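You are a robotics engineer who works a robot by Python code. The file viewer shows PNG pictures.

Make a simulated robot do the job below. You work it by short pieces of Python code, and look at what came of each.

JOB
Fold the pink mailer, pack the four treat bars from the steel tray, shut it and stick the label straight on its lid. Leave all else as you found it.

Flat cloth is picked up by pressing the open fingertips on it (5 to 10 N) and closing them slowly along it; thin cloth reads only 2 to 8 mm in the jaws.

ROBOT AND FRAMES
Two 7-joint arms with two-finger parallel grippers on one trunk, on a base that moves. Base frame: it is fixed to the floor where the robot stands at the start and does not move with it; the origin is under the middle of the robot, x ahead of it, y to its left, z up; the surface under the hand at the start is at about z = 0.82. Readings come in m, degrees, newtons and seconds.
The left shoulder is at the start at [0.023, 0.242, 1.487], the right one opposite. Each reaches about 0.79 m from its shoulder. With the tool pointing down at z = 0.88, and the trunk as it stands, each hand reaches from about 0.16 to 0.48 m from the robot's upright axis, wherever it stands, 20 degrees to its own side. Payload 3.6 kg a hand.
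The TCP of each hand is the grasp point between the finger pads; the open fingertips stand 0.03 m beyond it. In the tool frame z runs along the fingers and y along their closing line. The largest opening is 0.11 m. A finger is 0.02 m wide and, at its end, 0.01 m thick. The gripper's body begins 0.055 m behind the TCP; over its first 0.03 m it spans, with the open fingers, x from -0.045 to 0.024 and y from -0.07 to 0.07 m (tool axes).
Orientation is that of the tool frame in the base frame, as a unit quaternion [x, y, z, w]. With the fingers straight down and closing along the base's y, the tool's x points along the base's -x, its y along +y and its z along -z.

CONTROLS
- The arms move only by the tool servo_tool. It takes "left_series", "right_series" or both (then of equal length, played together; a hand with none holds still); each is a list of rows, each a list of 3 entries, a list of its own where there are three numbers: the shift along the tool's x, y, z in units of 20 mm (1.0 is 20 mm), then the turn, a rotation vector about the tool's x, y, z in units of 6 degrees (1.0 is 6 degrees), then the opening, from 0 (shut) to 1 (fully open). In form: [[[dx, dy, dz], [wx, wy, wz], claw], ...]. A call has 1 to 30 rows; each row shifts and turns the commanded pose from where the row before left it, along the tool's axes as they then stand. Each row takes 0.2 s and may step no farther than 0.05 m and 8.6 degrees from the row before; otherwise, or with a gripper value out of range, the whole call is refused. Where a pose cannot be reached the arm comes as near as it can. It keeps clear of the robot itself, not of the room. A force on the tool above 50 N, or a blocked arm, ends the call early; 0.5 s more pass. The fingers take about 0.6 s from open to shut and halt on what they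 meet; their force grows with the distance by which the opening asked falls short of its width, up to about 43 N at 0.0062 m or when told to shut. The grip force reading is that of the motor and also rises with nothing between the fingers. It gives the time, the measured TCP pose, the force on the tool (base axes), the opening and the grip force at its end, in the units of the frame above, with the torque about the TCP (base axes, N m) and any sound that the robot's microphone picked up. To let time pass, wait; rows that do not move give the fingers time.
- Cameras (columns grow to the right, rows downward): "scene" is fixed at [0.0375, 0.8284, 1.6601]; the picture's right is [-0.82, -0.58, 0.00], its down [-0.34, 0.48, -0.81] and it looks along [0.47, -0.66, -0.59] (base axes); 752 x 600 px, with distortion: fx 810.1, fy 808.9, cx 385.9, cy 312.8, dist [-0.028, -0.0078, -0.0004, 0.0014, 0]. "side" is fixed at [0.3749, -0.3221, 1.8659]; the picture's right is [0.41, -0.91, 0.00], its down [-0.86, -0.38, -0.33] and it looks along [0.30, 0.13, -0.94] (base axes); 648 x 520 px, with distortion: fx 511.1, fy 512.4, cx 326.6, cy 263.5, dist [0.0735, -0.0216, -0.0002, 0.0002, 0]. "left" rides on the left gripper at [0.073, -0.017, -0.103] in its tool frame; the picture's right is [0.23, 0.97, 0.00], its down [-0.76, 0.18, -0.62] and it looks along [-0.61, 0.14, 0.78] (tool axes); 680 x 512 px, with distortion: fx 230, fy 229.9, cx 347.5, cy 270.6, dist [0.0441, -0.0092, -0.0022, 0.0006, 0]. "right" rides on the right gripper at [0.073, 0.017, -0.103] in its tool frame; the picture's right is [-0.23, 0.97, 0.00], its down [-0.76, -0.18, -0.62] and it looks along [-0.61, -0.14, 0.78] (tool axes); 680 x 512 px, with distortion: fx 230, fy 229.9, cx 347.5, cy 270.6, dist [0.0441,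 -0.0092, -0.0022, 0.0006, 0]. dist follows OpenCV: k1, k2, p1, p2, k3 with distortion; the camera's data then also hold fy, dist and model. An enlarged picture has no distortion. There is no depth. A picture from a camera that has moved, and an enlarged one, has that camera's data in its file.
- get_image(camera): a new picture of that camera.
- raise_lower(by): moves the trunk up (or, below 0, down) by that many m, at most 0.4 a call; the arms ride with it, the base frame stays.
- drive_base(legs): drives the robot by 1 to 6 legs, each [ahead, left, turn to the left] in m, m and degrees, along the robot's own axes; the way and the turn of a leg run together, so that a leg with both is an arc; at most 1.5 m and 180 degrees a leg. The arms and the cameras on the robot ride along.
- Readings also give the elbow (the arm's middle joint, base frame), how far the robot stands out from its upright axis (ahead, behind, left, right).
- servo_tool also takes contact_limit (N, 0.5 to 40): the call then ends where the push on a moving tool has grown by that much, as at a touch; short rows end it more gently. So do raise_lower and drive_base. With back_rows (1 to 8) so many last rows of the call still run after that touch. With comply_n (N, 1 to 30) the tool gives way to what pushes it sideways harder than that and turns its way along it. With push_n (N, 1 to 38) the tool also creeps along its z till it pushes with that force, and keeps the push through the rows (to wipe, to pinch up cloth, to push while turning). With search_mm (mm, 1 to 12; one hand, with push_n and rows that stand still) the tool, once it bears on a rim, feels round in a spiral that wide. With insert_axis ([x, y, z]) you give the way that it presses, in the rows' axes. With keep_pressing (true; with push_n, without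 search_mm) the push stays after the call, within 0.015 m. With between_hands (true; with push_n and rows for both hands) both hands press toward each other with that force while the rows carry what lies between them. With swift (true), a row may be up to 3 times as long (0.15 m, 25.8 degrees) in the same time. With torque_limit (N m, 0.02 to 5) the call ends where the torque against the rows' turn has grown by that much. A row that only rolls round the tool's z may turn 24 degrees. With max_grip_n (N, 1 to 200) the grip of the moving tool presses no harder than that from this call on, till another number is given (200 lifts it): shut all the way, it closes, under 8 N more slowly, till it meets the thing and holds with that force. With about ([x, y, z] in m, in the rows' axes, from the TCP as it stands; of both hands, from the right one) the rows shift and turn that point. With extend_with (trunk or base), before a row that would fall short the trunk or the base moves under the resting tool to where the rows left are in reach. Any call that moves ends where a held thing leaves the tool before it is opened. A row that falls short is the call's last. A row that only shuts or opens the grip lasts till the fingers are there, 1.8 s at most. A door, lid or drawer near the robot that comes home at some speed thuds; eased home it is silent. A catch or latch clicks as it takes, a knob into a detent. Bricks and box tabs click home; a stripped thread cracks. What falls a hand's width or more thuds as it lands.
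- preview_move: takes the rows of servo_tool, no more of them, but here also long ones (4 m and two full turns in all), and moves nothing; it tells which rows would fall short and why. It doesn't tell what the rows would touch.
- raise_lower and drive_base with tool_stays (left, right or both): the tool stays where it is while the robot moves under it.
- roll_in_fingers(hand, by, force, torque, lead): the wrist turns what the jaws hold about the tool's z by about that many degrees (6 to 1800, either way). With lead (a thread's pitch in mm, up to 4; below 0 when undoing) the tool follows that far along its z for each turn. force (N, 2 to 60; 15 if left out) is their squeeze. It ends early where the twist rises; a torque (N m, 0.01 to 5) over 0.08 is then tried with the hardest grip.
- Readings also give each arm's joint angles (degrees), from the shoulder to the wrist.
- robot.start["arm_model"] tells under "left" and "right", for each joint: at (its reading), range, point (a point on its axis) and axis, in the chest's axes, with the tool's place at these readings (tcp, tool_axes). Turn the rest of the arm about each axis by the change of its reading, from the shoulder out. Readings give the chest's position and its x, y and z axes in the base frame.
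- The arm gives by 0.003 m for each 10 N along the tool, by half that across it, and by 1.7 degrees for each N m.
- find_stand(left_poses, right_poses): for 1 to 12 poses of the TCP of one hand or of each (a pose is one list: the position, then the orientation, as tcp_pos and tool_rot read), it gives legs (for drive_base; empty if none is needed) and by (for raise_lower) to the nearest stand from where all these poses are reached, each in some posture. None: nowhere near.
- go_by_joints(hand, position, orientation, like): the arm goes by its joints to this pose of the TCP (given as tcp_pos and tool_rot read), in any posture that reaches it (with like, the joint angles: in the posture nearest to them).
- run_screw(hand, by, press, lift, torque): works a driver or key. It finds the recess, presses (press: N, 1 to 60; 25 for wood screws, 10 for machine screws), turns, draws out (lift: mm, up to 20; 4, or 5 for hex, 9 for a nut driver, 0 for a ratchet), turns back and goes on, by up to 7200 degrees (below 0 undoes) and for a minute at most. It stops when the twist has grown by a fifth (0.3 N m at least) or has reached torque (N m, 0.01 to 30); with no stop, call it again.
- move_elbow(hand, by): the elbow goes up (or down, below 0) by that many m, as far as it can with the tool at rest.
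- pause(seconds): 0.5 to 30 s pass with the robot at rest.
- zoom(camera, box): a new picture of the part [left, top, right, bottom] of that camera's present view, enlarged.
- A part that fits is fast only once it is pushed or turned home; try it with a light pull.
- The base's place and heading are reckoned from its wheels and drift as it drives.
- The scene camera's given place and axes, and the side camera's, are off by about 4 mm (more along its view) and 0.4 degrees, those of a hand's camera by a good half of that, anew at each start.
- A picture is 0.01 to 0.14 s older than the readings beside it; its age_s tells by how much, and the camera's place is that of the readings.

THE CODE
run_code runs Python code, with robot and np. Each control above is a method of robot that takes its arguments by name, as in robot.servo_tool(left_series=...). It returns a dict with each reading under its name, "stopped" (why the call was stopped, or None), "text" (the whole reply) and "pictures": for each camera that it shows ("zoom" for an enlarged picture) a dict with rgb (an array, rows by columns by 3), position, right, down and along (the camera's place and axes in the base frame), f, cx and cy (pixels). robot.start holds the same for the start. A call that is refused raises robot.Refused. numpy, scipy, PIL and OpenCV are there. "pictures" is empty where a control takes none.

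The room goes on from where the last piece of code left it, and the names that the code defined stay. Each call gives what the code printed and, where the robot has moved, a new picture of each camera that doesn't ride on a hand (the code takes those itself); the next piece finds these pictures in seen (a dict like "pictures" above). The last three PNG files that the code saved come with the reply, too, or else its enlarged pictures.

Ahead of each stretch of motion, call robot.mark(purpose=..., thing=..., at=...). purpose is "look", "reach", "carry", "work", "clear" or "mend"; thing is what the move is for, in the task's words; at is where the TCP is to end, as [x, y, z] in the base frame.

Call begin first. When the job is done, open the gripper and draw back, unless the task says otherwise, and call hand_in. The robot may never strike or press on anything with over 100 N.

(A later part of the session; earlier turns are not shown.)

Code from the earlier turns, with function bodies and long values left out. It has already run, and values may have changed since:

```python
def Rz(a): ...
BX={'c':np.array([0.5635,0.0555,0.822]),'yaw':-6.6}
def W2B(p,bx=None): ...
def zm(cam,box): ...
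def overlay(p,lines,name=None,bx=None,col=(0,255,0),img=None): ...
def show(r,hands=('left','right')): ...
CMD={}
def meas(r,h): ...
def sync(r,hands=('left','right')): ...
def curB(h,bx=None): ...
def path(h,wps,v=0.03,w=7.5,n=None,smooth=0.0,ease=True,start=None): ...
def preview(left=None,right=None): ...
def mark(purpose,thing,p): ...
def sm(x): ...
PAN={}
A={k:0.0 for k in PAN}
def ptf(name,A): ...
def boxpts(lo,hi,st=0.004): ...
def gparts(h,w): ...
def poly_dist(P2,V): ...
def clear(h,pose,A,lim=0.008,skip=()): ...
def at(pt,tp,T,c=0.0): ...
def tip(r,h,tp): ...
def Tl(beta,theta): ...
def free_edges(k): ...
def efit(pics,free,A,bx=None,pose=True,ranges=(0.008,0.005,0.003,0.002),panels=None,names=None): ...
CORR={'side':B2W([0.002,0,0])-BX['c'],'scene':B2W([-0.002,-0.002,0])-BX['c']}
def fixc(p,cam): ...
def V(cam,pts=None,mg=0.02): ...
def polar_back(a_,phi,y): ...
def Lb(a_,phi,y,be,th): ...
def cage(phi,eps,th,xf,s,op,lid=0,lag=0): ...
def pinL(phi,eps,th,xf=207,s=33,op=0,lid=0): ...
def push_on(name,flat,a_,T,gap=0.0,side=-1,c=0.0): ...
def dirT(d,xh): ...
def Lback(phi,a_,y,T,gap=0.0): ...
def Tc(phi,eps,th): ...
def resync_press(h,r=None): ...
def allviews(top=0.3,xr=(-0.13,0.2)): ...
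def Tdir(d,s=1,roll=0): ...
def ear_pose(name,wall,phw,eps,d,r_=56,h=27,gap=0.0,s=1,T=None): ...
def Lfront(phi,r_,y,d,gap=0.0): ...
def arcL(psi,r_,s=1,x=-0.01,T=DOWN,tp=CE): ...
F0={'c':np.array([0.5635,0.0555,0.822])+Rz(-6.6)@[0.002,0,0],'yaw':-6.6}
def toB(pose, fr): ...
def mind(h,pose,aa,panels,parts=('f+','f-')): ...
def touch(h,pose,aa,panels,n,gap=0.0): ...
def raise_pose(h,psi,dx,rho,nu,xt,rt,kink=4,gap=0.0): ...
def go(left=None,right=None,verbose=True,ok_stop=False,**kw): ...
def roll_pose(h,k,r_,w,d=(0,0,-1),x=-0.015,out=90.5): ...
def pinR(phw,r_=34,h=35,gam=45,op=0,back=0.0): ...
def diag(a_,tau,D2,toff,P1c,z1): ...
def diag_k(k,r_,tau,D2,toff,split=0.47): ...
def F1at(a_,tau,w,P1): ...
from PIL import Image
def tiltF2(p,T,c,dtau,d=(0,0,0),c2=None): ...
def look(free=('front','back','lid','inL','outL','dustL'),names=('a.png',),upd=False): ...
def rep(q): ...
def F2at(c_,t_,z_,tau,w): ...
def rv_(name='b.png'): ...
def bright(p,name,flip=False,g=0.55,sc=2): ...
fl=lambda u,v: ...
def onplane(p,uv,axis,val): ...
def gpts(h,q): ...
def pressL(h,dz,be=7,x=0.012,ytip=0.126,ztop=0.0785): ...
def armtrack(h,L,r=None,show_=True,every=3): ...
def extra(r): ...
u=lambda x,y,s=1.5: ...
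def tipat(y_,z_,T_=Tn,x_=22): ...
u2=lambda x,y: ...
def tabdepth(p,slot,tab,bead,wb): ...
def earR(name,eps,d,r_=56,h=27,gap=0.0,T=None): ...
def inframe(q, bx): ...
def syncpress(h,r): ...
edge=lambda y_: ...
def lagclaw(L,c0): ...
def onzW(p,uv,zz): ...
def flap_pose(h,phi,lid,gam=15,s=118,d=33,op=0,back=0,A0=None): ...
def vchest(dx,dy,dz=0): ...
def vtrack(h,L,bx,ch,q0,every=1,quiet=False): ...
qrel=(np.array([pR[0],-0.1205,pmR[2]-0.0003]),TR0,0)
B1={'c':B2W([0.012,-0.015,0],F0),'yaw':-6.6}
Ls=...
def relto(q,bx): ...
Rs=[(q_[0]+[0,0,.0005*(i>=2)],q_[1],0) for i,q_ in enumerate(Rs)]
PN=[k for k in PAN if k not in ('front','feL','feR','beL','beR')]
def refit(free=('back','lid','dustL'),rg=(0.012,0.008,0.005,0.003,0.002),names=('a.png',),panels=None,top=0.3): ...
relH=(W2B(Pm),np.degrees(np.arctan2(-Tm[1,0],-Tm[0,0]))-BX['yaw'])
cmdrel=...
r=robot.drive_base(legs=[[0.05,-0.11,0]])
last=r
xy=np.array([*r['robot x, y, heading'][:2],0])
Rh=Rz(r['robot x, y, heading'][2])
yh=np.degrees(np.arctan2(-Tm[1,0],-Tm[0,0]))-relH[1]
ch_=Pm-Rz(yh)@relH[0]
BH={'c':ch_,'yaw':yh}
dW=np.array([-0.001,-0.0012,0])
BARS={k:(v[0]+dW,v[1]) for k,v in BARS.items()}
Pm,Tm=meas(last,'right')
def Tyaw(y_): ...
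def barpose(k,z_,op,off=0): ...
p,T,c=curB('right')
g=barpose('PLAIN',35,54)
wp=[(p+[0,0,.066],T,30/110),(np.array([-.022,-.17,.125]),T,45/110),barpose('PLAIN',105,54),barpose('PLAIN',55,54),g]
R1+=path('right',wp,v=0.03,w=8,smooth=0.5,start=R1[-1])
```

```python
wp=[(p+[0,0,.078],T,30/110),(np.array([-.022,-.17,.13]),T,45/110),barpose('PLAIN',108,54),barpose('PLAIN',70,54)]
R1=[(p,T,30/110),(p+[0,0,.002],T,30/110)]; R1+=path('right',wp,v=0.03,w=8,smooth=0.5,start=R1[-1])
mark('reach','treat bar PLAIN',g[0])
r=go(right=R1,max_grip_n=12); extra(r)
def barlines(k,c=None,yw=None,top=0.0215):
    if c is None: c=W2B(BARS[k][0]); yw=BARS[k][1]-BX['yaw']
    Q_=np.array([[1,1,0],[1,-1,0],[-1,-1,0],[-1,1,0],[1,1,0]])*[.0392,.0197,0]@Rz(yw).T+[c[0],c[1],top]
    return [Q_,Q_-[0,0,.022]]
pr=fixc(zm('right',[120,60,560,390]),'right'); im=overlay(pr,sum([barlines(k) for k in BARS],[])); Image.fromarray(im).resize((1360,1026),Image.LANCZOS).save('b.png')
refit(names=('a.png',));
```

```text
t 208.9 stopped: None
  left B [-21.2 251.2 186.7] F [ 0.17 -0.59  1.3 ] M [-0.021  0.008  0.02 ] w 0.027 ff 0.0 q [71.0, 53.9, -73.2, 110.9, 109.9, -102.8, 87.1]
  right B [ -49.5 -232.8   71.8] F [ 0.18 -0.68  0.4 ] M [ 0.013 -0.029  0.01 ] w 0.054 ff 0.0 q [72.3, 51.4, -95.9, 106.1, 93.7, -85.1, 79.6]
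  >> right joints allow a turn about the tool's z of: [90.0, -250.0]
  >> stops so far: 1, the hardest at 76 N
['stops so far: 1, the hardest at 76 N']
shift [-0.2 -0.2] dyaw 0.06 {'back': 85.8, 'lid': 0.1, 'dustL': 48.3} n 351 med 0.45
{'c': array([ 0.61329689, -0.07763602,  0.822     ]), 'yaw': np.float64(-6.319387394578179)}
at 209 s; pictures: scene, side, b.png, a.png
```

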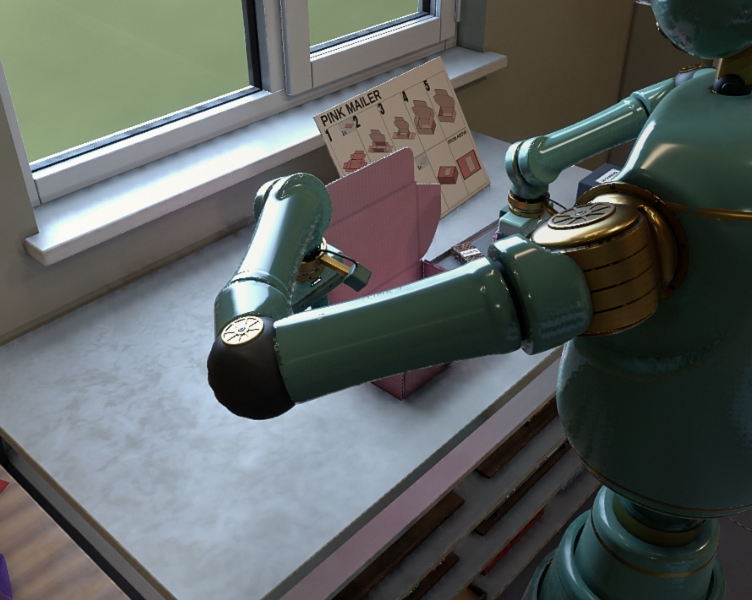

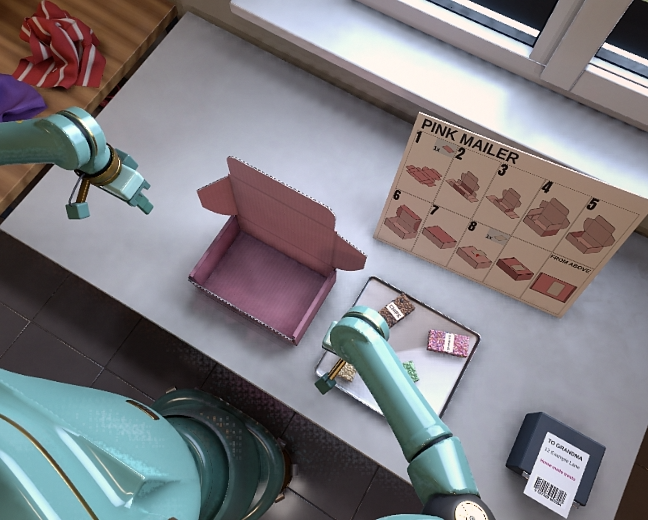

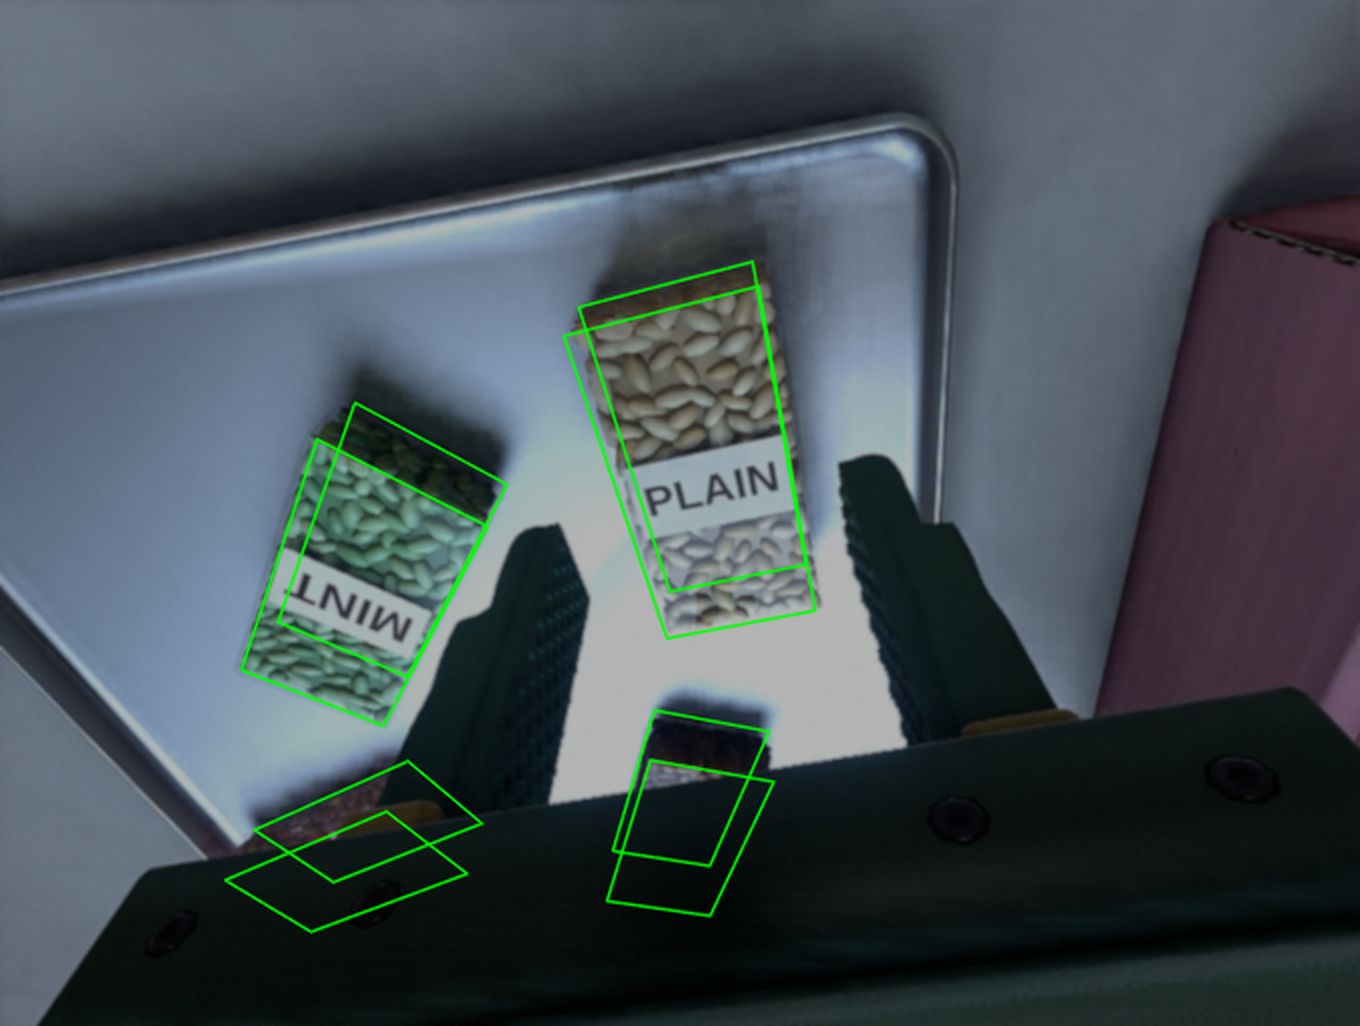

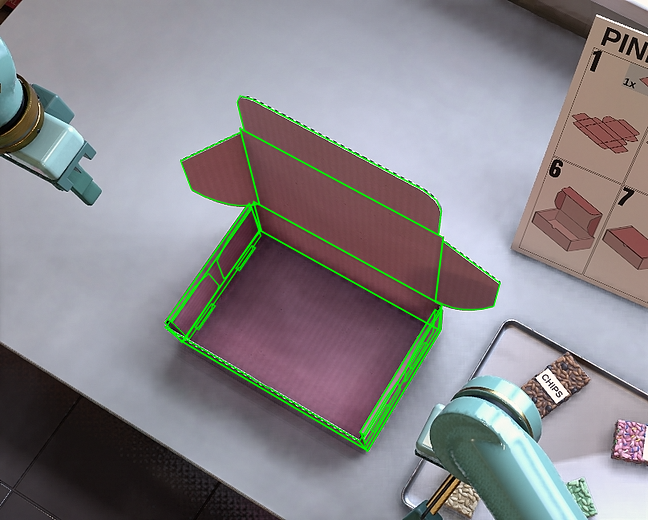

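```python
g=barpose('PLAIN',33.5,54); g=(g[0]+[0,0.0008,0],g[1],g[2])
L=path('right',[g],v=0.018,n=3)+[(g[0],g[1],0)]*2
r=go(right=L,max_grip_n=12); extra(r)
pr=fixc(zm('right',[200,100,480,310]),'right'); bright(pr,'b.png',sc=1.3,g=0.8)
def carry(k,y_,zg=33.5,x_=10,zp=37.5,via=None):
    p,T,c=curB('right'); Tv=Tdir([0,0,-1])
    wp=[(p+[0,0,.045],T,0)]+(via or [])+[(np.array([x_/1000-.012,-.135,.132]),Tyaw(np.degrees(np.arctan2(-T[1,0],-T[0,0]))*0.35),0),(np.array([x_/1000,(y_-8)/1000,.105]) if y_>0 else np.array([x_/1000,(y_-2)/1000,.115]),Tv,0),(np.array([x_,y_,zp+22])/1000,Tv,0),(np.array([x_,y_,zp+3])/1000,Tv,0)]
    return path('right',wp,v=0.032,w=8,smooth=0.6)
def barclear(q,off=(0,0)):
    p,T,c=q; B=np.array([[a*.0392,b*.0197,zz] for a in np.linspace(-1,1,7) for b in np.linspace(-1,1,5) for zz in (.034,.012)])@T.T+p; o={}
    for k in PAN:
        R_,t_=ptf(k,A); Lc=(B-t_)@R_; d=np.hypot(poly_dist(Lc[:,:2],PAN[k]['pts'][:,:2]),np.maximum(np.abs(Lc[:,2])-0.0015,0)).min()
        if d<0.015 and k!='base': o[k]=round(d*1000)
    return o
C=carry('PLAIN',66,via=[(np.array([-.04,-.205,.118]),g[1],0)])
for q_ in C: print((q_[0]*1000).round(0),clear('right',q_,A,0.012),barclear(q_))
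preview(right=C);
```

```text
t 211.2 stopped: None
  left B [-20.8 251.6 186.7] F [-0.33 -0.64  0.2 ] M [ 0.002 -0.02   0.   ] w 0.027 ff 0.0 q [71.0, 53.9, -73.2, 110.9, 109.8, -102.8, 87.1]
  right B [ -50.5 -232.5   36.1] F [-0.33  1.17  1.  ] M [-0.011  0.009  0.01 ] w 0.0414 ff 9.4 q [68.1, 48.9, -96.2, 101.2, 89.4, -80.9, 76.6]
  >> right joints allow a turn about the tool's z of: [90.0, -250.0]
  >> stops so far: 1, the hardest at 76 N
['stops so far: 1, the hardest at 76 N']
[ -49. -233.   49.] {} {}
[ -47. -230.   79.] {} {}
[ -43. -214.  105.] {} {}
[ -33. -192.  120.] {} {}
[ -18. -165.  126.] {} {}
[  -5. -138.  130.] {} {}
[  -0. -108.  128.] {} {}
[  2. -77. 124.] {} {}
[  3. -47. 120.] {} {}
[  5. -16. 115.] {} {}
[  7.  15. 111.] {} {}
[  9.  45. 106.] {} {}
[10. 61. 87.] {} {}
[10. 66. 56.] {} {}
[10. 66. 40.] {'f+/base': np.float64(9.0), 'f-/base': np.float64(9.0)} {}
every row is in reach
at 211 s; pictures: scene, side, b.png
```

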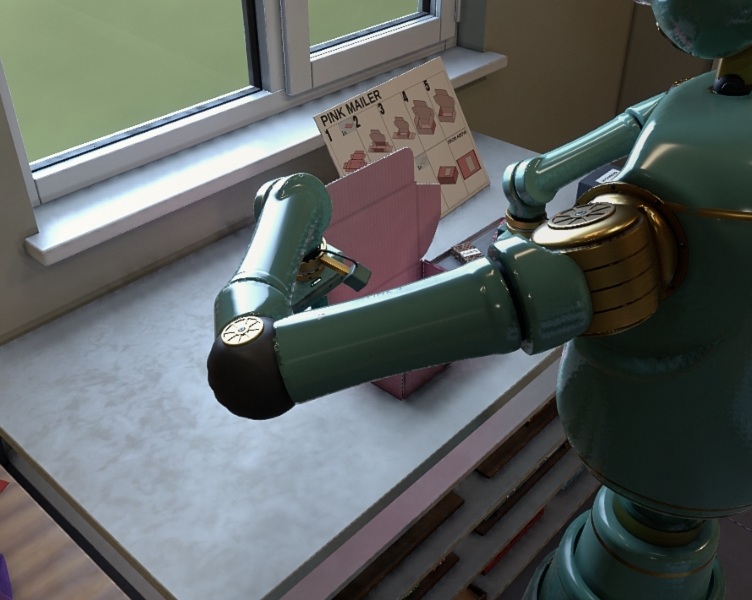

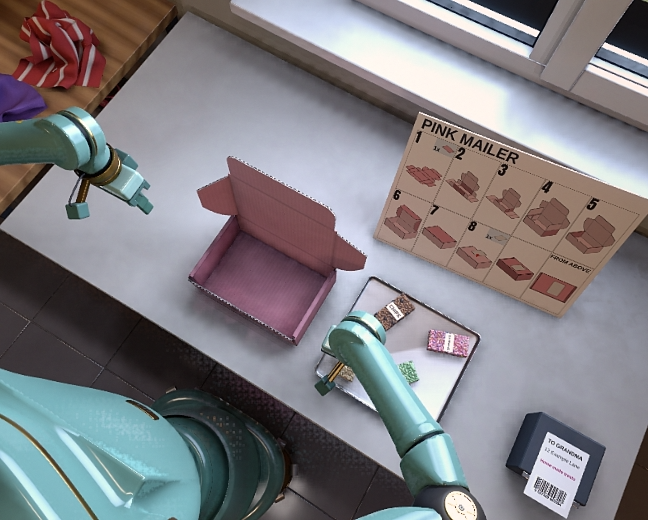

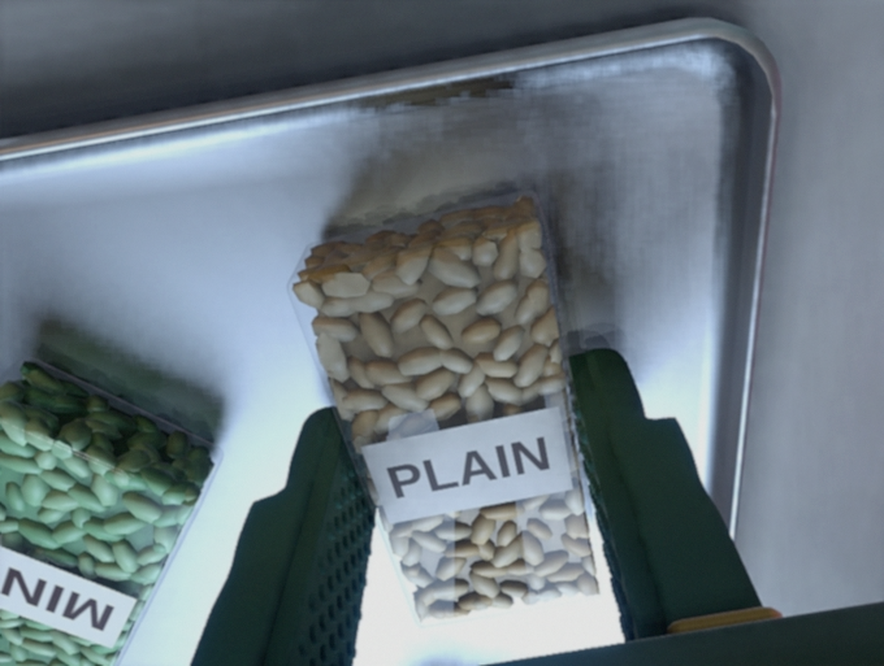

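```python
CMD['right'][0]=CMD['right'][0]+Rz(BX['yaw'])@np.array([-0.0007,0.0007,0.0022])
C=carry('PLAIN',68,zp=39,via=[(np.array([-.04,-.205,.12]),g[1],0)])
mark('carry','treat bar PLAIN',np.array([.01,.068,.038]))
r=go(right=C,verbose=False); q_=C[-1]
r=go(right=[(q_[0]-[0,0,dz/1000],q_[1],0) for dz in (2,4,6,8)],contact_limit=2.5,ok_stop=True); extra(r)
pr=fixc(zm('right',[160,60,540,345]),'right'); bright(pr,'b.png',sc=1.3,g=0.8)
```

```text
t 216.3 stopped: stopped in row 4 (right hand): the force on the tool changed by as much as was asked; the commanded pose now lies on the row's line, as far along as the tool got
  left B [-20.8 251.7 186.6] F [ 0.01 -0.1   0.7 ] M [ 0.035  0.044 -0.02 ] w 0.027 ff 0.1 q [71.0, 53.9, -73.2, 110.9, 109.8, -102.8, 87.1]
  right B [ 8.5 67.8 35. ] F [0.21 0.83 2.6 ] M [ 0.012 -0.019 -0.02 ] w 0.0414 ff 9.4 q [70.3, -5.5, -96.4, 55.0, 97.1, -87.1, 89.5]
  >> right joints allow a turn about the tool's z of: [80.0, -260.0]
  >> stops so far: 1, the hardest at 76 N
  >> stopped in row 4 (right hand): the force on the tool changed by as much as was asked; the commanded pose now lies on the row's line, as far along as the tool got
['stops so far: 1, the hardest at 76 N', "stopped in row 4 (right hand): the force on the tool changed by as much as was asked; the commanded pose now lies on the row's line, as far along as the tool got"]
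at 216 s; pictures: scene, side, b.png
```

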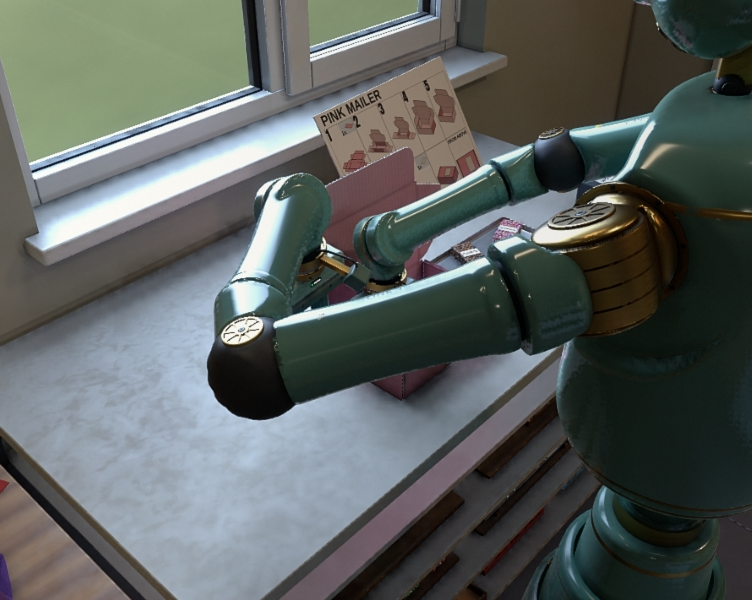

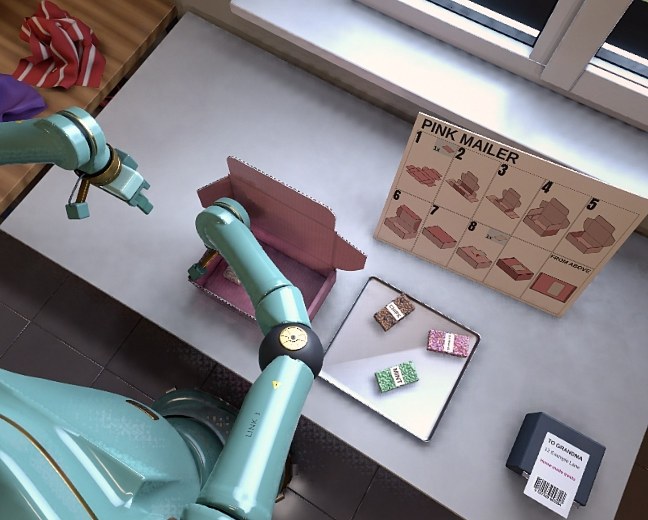

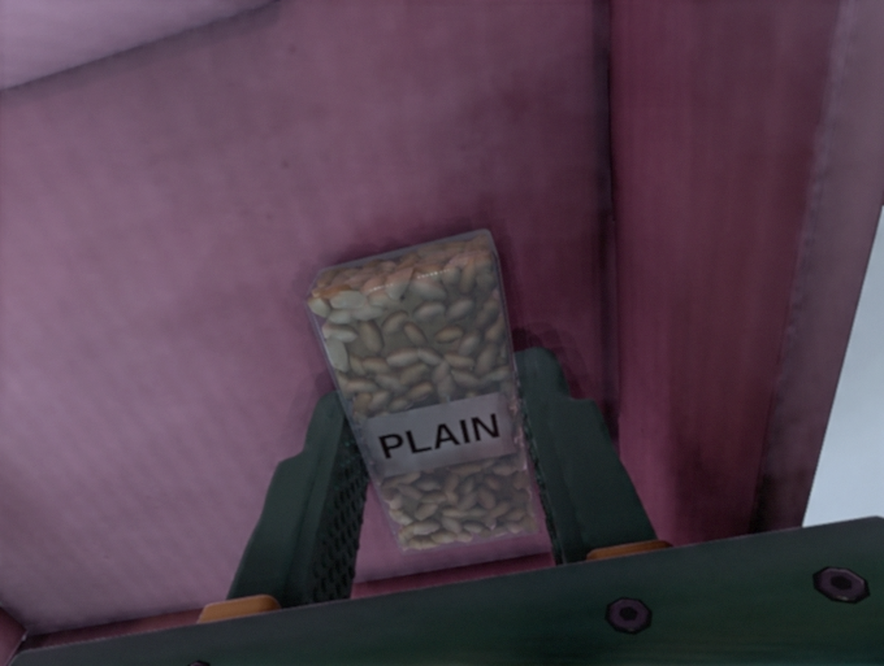

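```python
def fetch(k,op=54,off=0,via=()):
    p,T,c=curB('right'); g=barpose(k,36,op,off); yb=BARS[k][1]-BX['yaw']
    L=[(p,T,48/110),(p+[0,0,.003],T,48/110)]
    wp=[(p+[0,0,.03],T,48/110),(np.array([p[0],min(p[1]-.02,max(p[1]-.06,-.09)),.115]),T,48/110),(np.array([0.005,-.15,.128]),Tyaw(yb*.4),op/110)]+list(via)+[barpose(k,98,op,off),barpose(k,60,op,off),g]
    return L+path('right',wp,v=0.034,w=8,smooth=0.6,start=L[-1]),g
L,g=fetch('MINT',56)
for q_ in L: print((q_[0]*1000).round(0),round(q_[2]*110),clear('right',q_,A,0.010))
preview(right=L);
```

```text
[ 8. 68. 35.] 48 {'f+/table': np.float64(6.5), 'f+/base': np.float64(3.5), 'f+/topL': np.float64(8.2), 'f+/inL': np.float64(6.8), 'f-/table': np.float64(6.5), 'f-/base': np.float64(3.5)}
[ 8. 68. 38.] 48 {'f+/table': np.float64(9.5), 'f+/base': np.float64(6.5), 'f+/topL': np.float64(8.7), 'f+/inL': np.float64(7.8), 'f-/table': np.float64(9.5), 'f-/base': np.float64(6.5)}
[ 8. 67. 55.] 48 {'f+/inL': np.float64(9.5)}
[ 8. 49. 80.] 48 {}
[  8.  23. 102.] 48 {}
[  8.  -6. 116.] 49 {}
[  7. -40. 119.] 50 {}
[  7. -73. 122.] 52 {}
[   6. -107.  124.] 54 {}
[   5. -141.  127.] 56 {}
[  -0. -174.  124.] 56 {}
[  -7. -207.  118.] 56 {}
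[ -14. -240.  113.] 56 {}
[ -21. -272.  107.] 56 {}
[ -28. -305.  102.] 56 {}
[ -32. -326.   86.] 56 {}
[ -32. -327.   53.] 56 {}
[ -32. -327.   36.] 56 {'f+/table': np.float64(7.5), 'f-/table': np.float64(7.5)}
every row is in reach
at 216 s; pictures: scene, side
```

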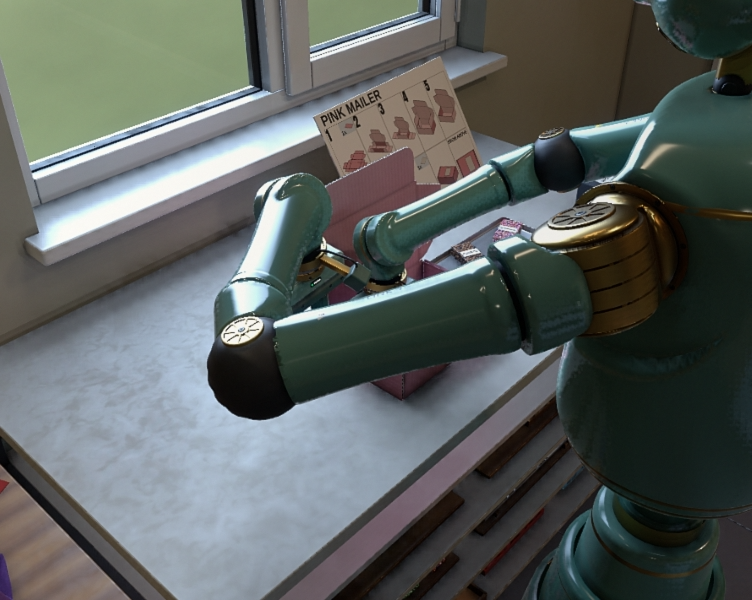

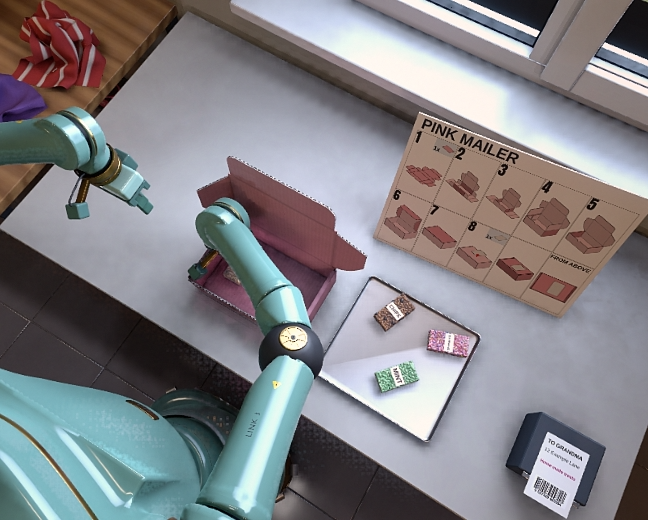

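```python
def fetch(k,op=54,off=0,via=()):
    p,T,c=curB('right'); g=barpose(k,36,op,off); yb=BARS[k][1]-BX['yaw']
    L=[(p,T,48/110),(p+[0,0,.003],T,48/110)]
    wp=[(p+[0,0,.052],T,48/110),(np.array([p[0],max(p[1]-.06,-.085),.120]),T,48/110),(np.array([0.005,-.15,.128]),Tyaw(yb*.4),op/110)]+list(via)+[barpose(k,102,op,off),barpose(k,60,op,off),g]
    return L+path('right',wp,v=0.034,w=8,smooth=0.6,start=L[-1]),g
L,g=fetch('MINT',56)
mark('reach','treat bar MINT',g[0])
r=go(right=L+[(g[0],g[1],0)]*2,max_grip_n=12); extra(r)
pr=fixc(zm('right',[200,100,480,310]),'right'); bright(pr,'b.png',sc=1.2,g=0.8)
ps=V('side',[[-.09,.13,0],[-.09,-.13,0],[.09,.13,.08],[.09,-.13,.08]],0.01); overlay(ps,barlines(None,[.0085,.068],0,.0235),'a.png');
```

```text
t 222.3 stopped: None
  left B [-20.8 251.5 186.7] F [-0.29 -0.13  0.2 ] M [-0.041  0.006  0.   ] w 0.027 ff 0.0 q [71.0, 53.9, -73.2, 110.9, 109.9, -102.8, 87.1]
  right B [ -31.7 -326.7   35.9] F [-0.32  1.07  1.4 ] M [-0.022  0.018 -0.01 ] w 0.0414 ff 11.8 q [67.7, 57.5, -94.3, 93.7, 93.6, -76.1, 104.6]
  >> right joints allow a turn about the tool's z of: [60.0, -270.0]
  >> stops so far: 1, the hardest at 76 N
['stops so far: 1, the hardest at 76 N']
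at 222 s; pictures: scene, side, b.png, a.png
```

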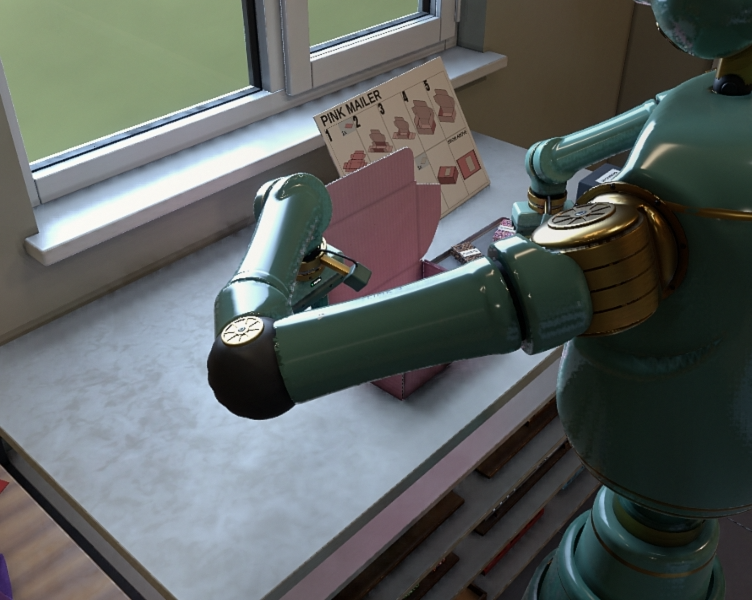

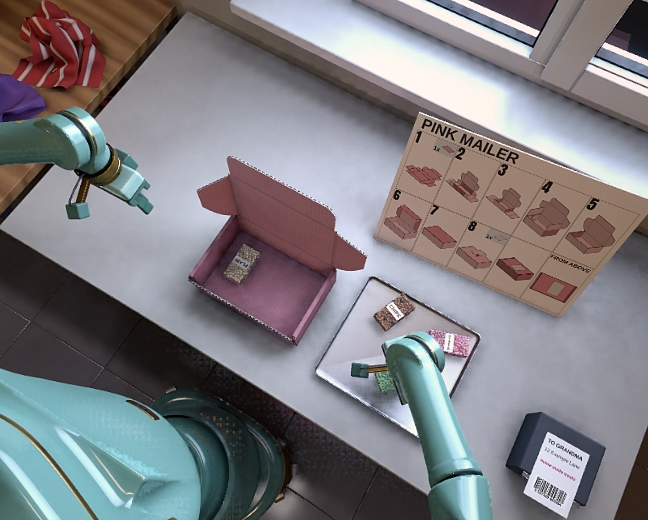

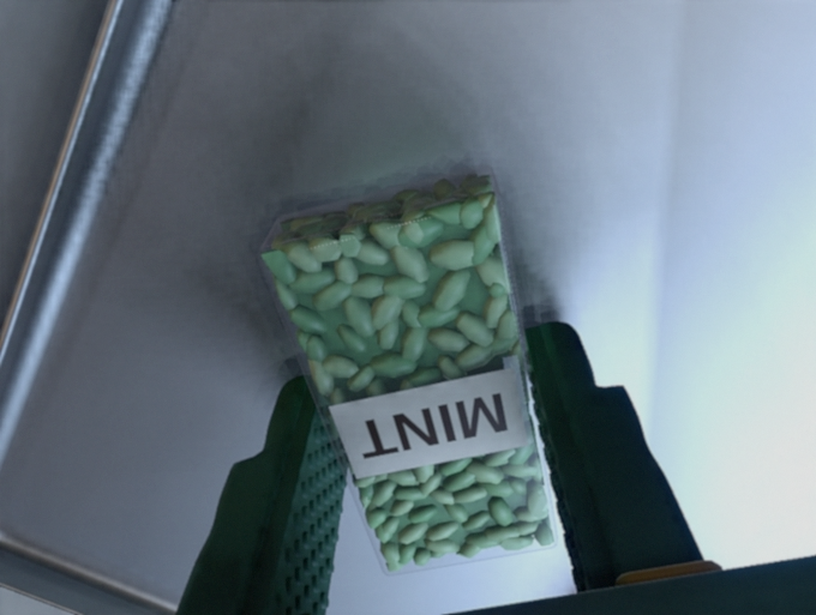

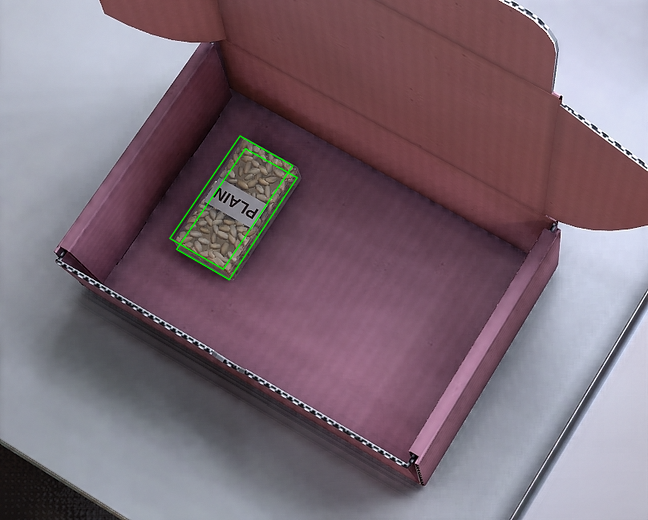

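```python
def carry(y0,y1,x_=9,zp=37.0,via=()):
    p,T,c=curB('right'); Tv=Tdir([0,0,-1]); yb=np.degrees(np.arctan2(-T[1,0],-T[0,0]))
    wp=[(p+[0,0,.05],T,0)]+list(via)+[(np.array([x_/1000-.006,-.15,.130]),Tyaw(yb*0.2),0),(np.array([x_/1000,min(y0,-45 if y0>-45 else y0)/1000,.126]),Tv,0)]
    if y0>-45: wp+=[(np.array([x_,y0,95])/1000,Tv,0)]
    wp+=[(np.array([x_,y0,zp+25])/1000,Tv,0),(np.array([x_,y0,zp+4])/1000,Tv,0)]
    L=path('right',wp,v=0.032,w=8,smooth=0.5)
    return L+[(np.array([x_,y0+(y1-y0)*f_,zp+dz])/1000,Tv,0) for f_,dz in ((0.05,1.5),(.5,0.7),(1,0.3),(1,-0.7))]
C=carry(8,22,via=[(np.array([-.02,-.27,.108]),Tyaw(-32),0)])
for q_ in C: print((q_[0]*1000).round(0),{k:v for k,v in clear('right',q_,A,0.010).items() if 'table' not in k and 'base' not in k},barclear(q_))
mark('carry','treat bar MINT',C[-1][0])
r=go(right=C); extra(r)
pr=fixc(zm('right',[160,60,540,345]),'right'); bright(pr,'b.png',sc=1.2,g=0.8)
```

```text
[ -32. -327.   51.] {} {}
[ -32. -325.   80.] {} {}
[ -27. -303.   95.] {} {}
[ -21. -275.  106.] {} {}
[ -15. -246.  112.] {} {}
[ -10. -217.  118.] {} {}
[  -4. -187.  123.] {} {}
[   1. -158.  128.] {} {}
[   4. -128.  129.] {} {}
[  6. -97. 128.] {} {}
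[  8. -67. 127.] {} {}
[  9. -38. 121.] {} {}
[  9. -11. 106.] {} {}
[ 9.  7. 86.] {} {}
[ 9.  8. 56.] {} {}
[ 9.  8. 41.] {} {}
[ 9.  9. 38.] {} {}
[ 9. 15. 38.] {} {}
[ 9. 22. 37.] {} {}
[ 9. 22. 36.] {} {}
t 226.5 stopped: None
  left B [-20.7 251.7 186.6] F [-0.45  0.45  0.2 ] M [0.03  0.003 0.   ] w 0.027 ff 0.0 q [71.2, 53.9, -73.2, 111.0, 110.0, -102.9, 87.2]
  right B [ 9.9 22.9 35.3] F [0.62 0.77 0.  ] M [ 0.03   0.003 -0.01 ] w 0.0412 ff 11.3 q [70.9, 3.4, -96.1, 65.1, 96.6, -87.8, 91.2]
  >> right joints allow a turn about the tool's z of: [80.0, -260.0]
  >> stops so far: 1, the hardest at 76 N
['stops so far: 1, the hardest at 76 N']
at 227 s; pictures: scene, side, b.png
```

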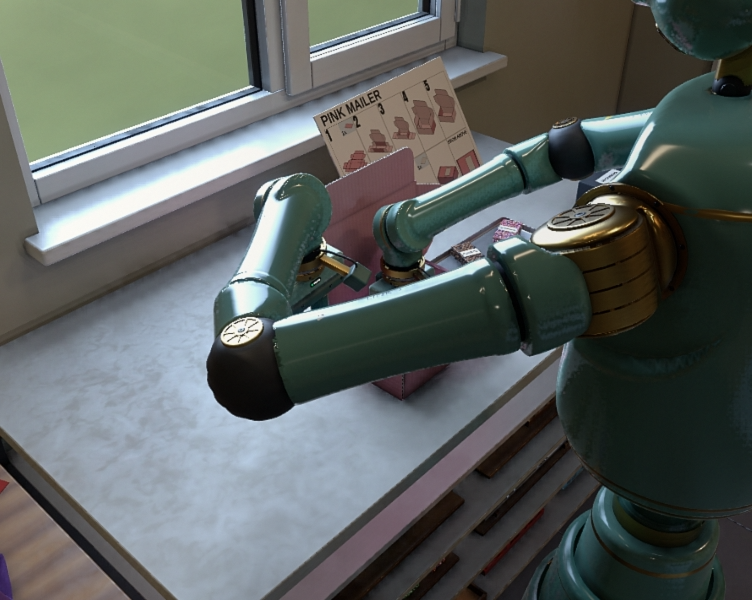

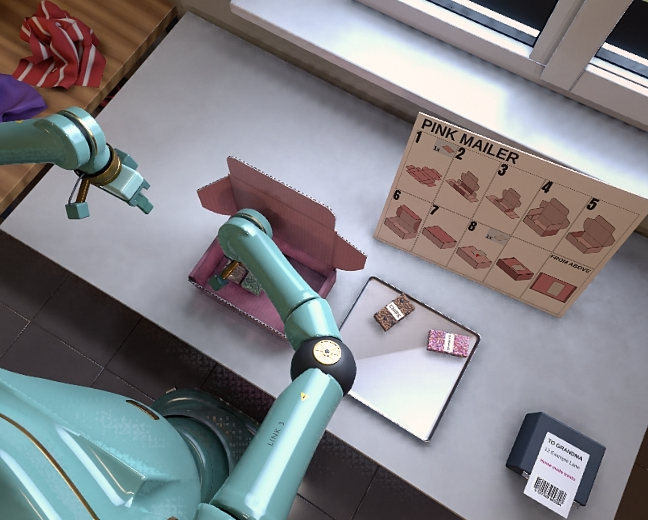

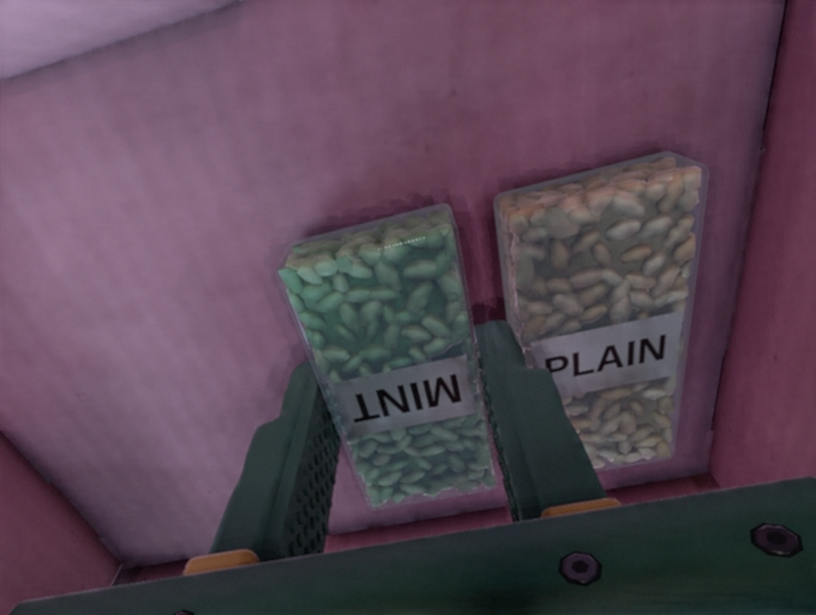

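```python
L,g=fetch('CHIPS',55,via=[(np.array([.03,-.225,.122]),Tyaw(-18),55/110)])
for q_ in L: print((q_[0]*1000).round(0),round(q_[2]*110),{k:v for k,v in clear('right',q_,A,0.025).items() if 'table' not in k and 'base' not in k})
preview(right=L); o=armtrack('right',L,every=30)
pt=fixc(zm('side',[360,265,490,375]),'side')
def fingers(q):
    p,T,c=q; return [np.array([[-.01,s*c*.055,.03],[.01,s*c*.055,.03],[.01,s*(c*.055+.01),.03],[-.01,s*(c*.055+.01),.03],[-.01,s*c*.055,.03]])@T.T+p for s in (1,-1)]
im=overlay(pt,barlines('CHIPS')+barlines('SPRINKLES')+fingers(g)+fingers(barpose('SPRINKLES',36,52,0))); Image.fromarray(im).resize((1296,1040),Image.LANCZOS).save('a.png')
```

```text
[ 9. 22. 36.] 48 {}
[ 9. 22. 39.] 48 {}
[ 9. 22. 56.] 48 {}
[ 9. 16. 87.] 48 {}
[  9. -10. 105.] 48 {}
[  9. -40. 118.] 48 {}
[  8. -74. 123.] 50 {'f-/outR': np.float64(22.6), 'f-/topR': np.float64(18.9), 'f-/inR': np.float64(19.8)}
[   7. -108.  125.] 52 {'f-/outR': np.float64(22.9), 'f-/topR': np.float64(22.1)}
[   6. -141.  127.] 54 {'f+/outR': np.float64(24.2), 'f+/topR': np.float64(21.8), 'f+/inR': np.float64(23.2)}
[  13. -174.  126.] 55 {'f+/outR': np.float64(24.9), 'f+/topR': np.float64(24.3)}
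[  24. -206.  124.] 55 {'body/dustR': np.float64(20.8)}
[  41. -233.  118.] 55 {'body/dustR': np.float64(8.7)}
[  66. -252.  108.] 55 {'body/dustR': np.float64(17.6)}
[  80. -263.   86.] 55 {'body/dustR': np.float64(21.1)}
[  81. -263.   53.] 55 {'body/dustR': np.float64(21.3)}
[  81. -263.   36.] 55 {'body/dustR': np.float64(21.3)}
every row is in reach
0 [ 71.   4. -96.  65.  96. -88.  91.] 0.0 elbow [-131. -215.  316.] j5 [ -70. -149.  281.] j6 [  9.  22. 226.] j7 [  9.  22. 171.]
15 [ 71.  34. -90.  62. 101. -82.  78.] 0.0 elbow [-164. -373.  334.] j5 [ -77. -355.  296.] j6 [  81. -263.  226.] j7 [  81. -263.  171.]
at 227 s; pictures: scene, side, a.png
```

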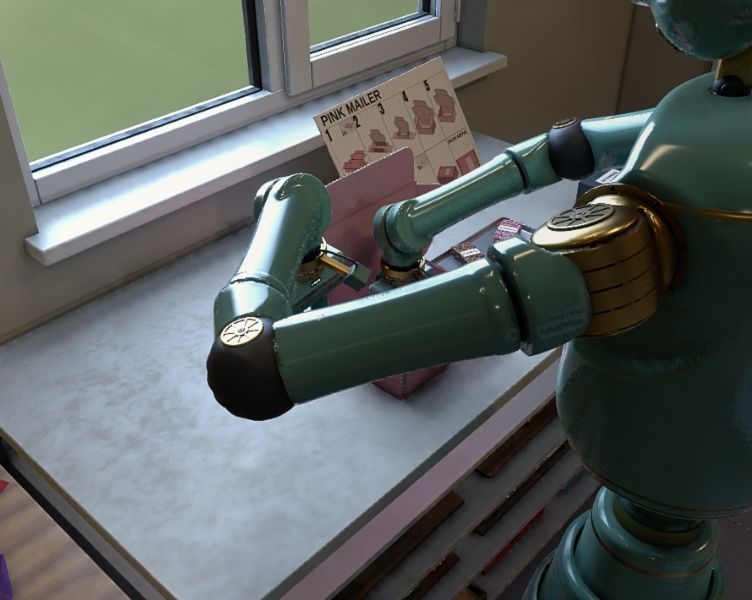

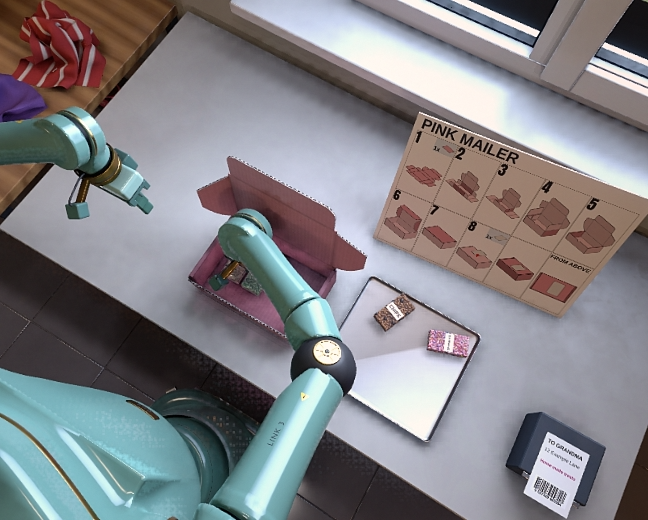

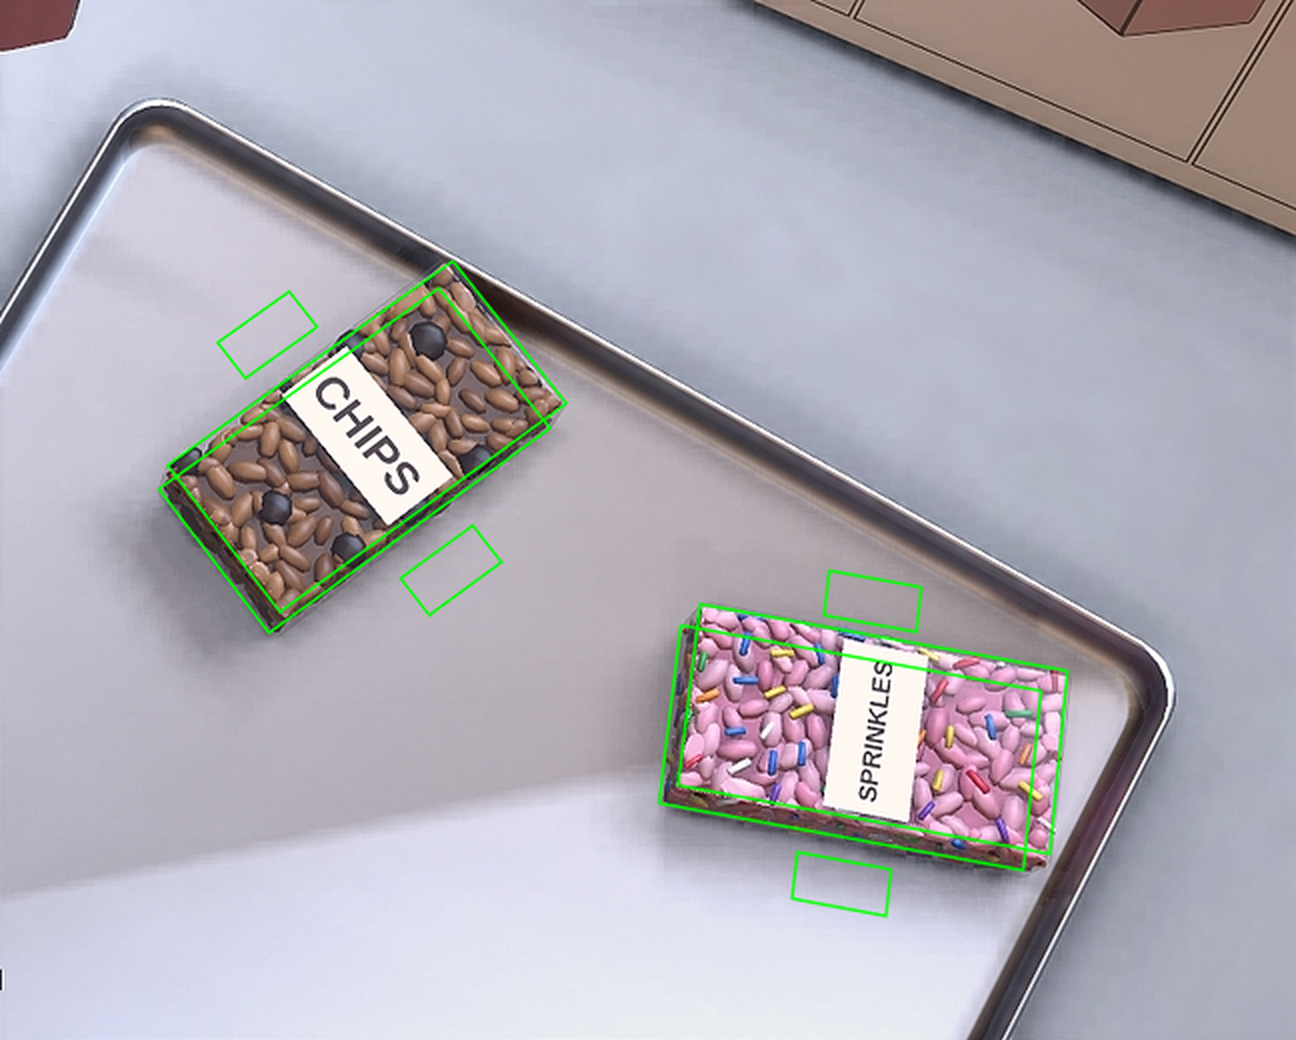

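```python
L,g=fetch('CHIPS',55,via=[(np.array([.022,-.243,.122]),Tyaw(-20),55/110)])
print(min(v for q_ in L for k,v in clear('right',q_,A,0.03).items() if 'dust' in k))
mark('reach','treat bar CHIPS',g[0])
r=go(right=L+[(g[0],g[1],0)]*2,max_grip_n=12); extra(r)
pr=fixc(zm('right',[200,100,480,310]),'right'); bright(pr,'b.png',sc=1.2,g=0.8)
ps=V('side',[[-.09,.13,0],[-.09,-.13,0],[.09,.13,.08],[.09,-.13,.08]],0.01); im=overlay(ps,barlines(None,[.009,.077],0,.0235)+barlines(None,[.009,.022],0,.0235)); Image.fromarray(im).resize((1296,1040),Image.LANCZOS).save('a.png')
```

```text
21.2
t 232.1 stopped: None
  left B [-20.7 251.5 186.6] F [ 0.91 -0.91  0.3 ] M [-0.007 -0.031  0.01 ] w 0.027 ff 0.2 q [71.2, 53.9, -73.2, 111.0, 110.0, -102.9, 87.2]
  right B [  79.9 -265.1   35.4] F [-0.18  0.68  0.6 ] M [0.028 0.023 0.02 ] w 0.0412 ff 11.4 q [70.4, 34.0, -89.1, 62.6, 101.2, -82.5, 78.2]
  >> right joints allow a turn about the tool's z of: [90.0, -250.0]
  >> stops so far: 1, the hardest at 76 N
['stops so far: 1, the hardest at 76 N']
at 232 s; pictures: scene, side, b.png, a.png
```

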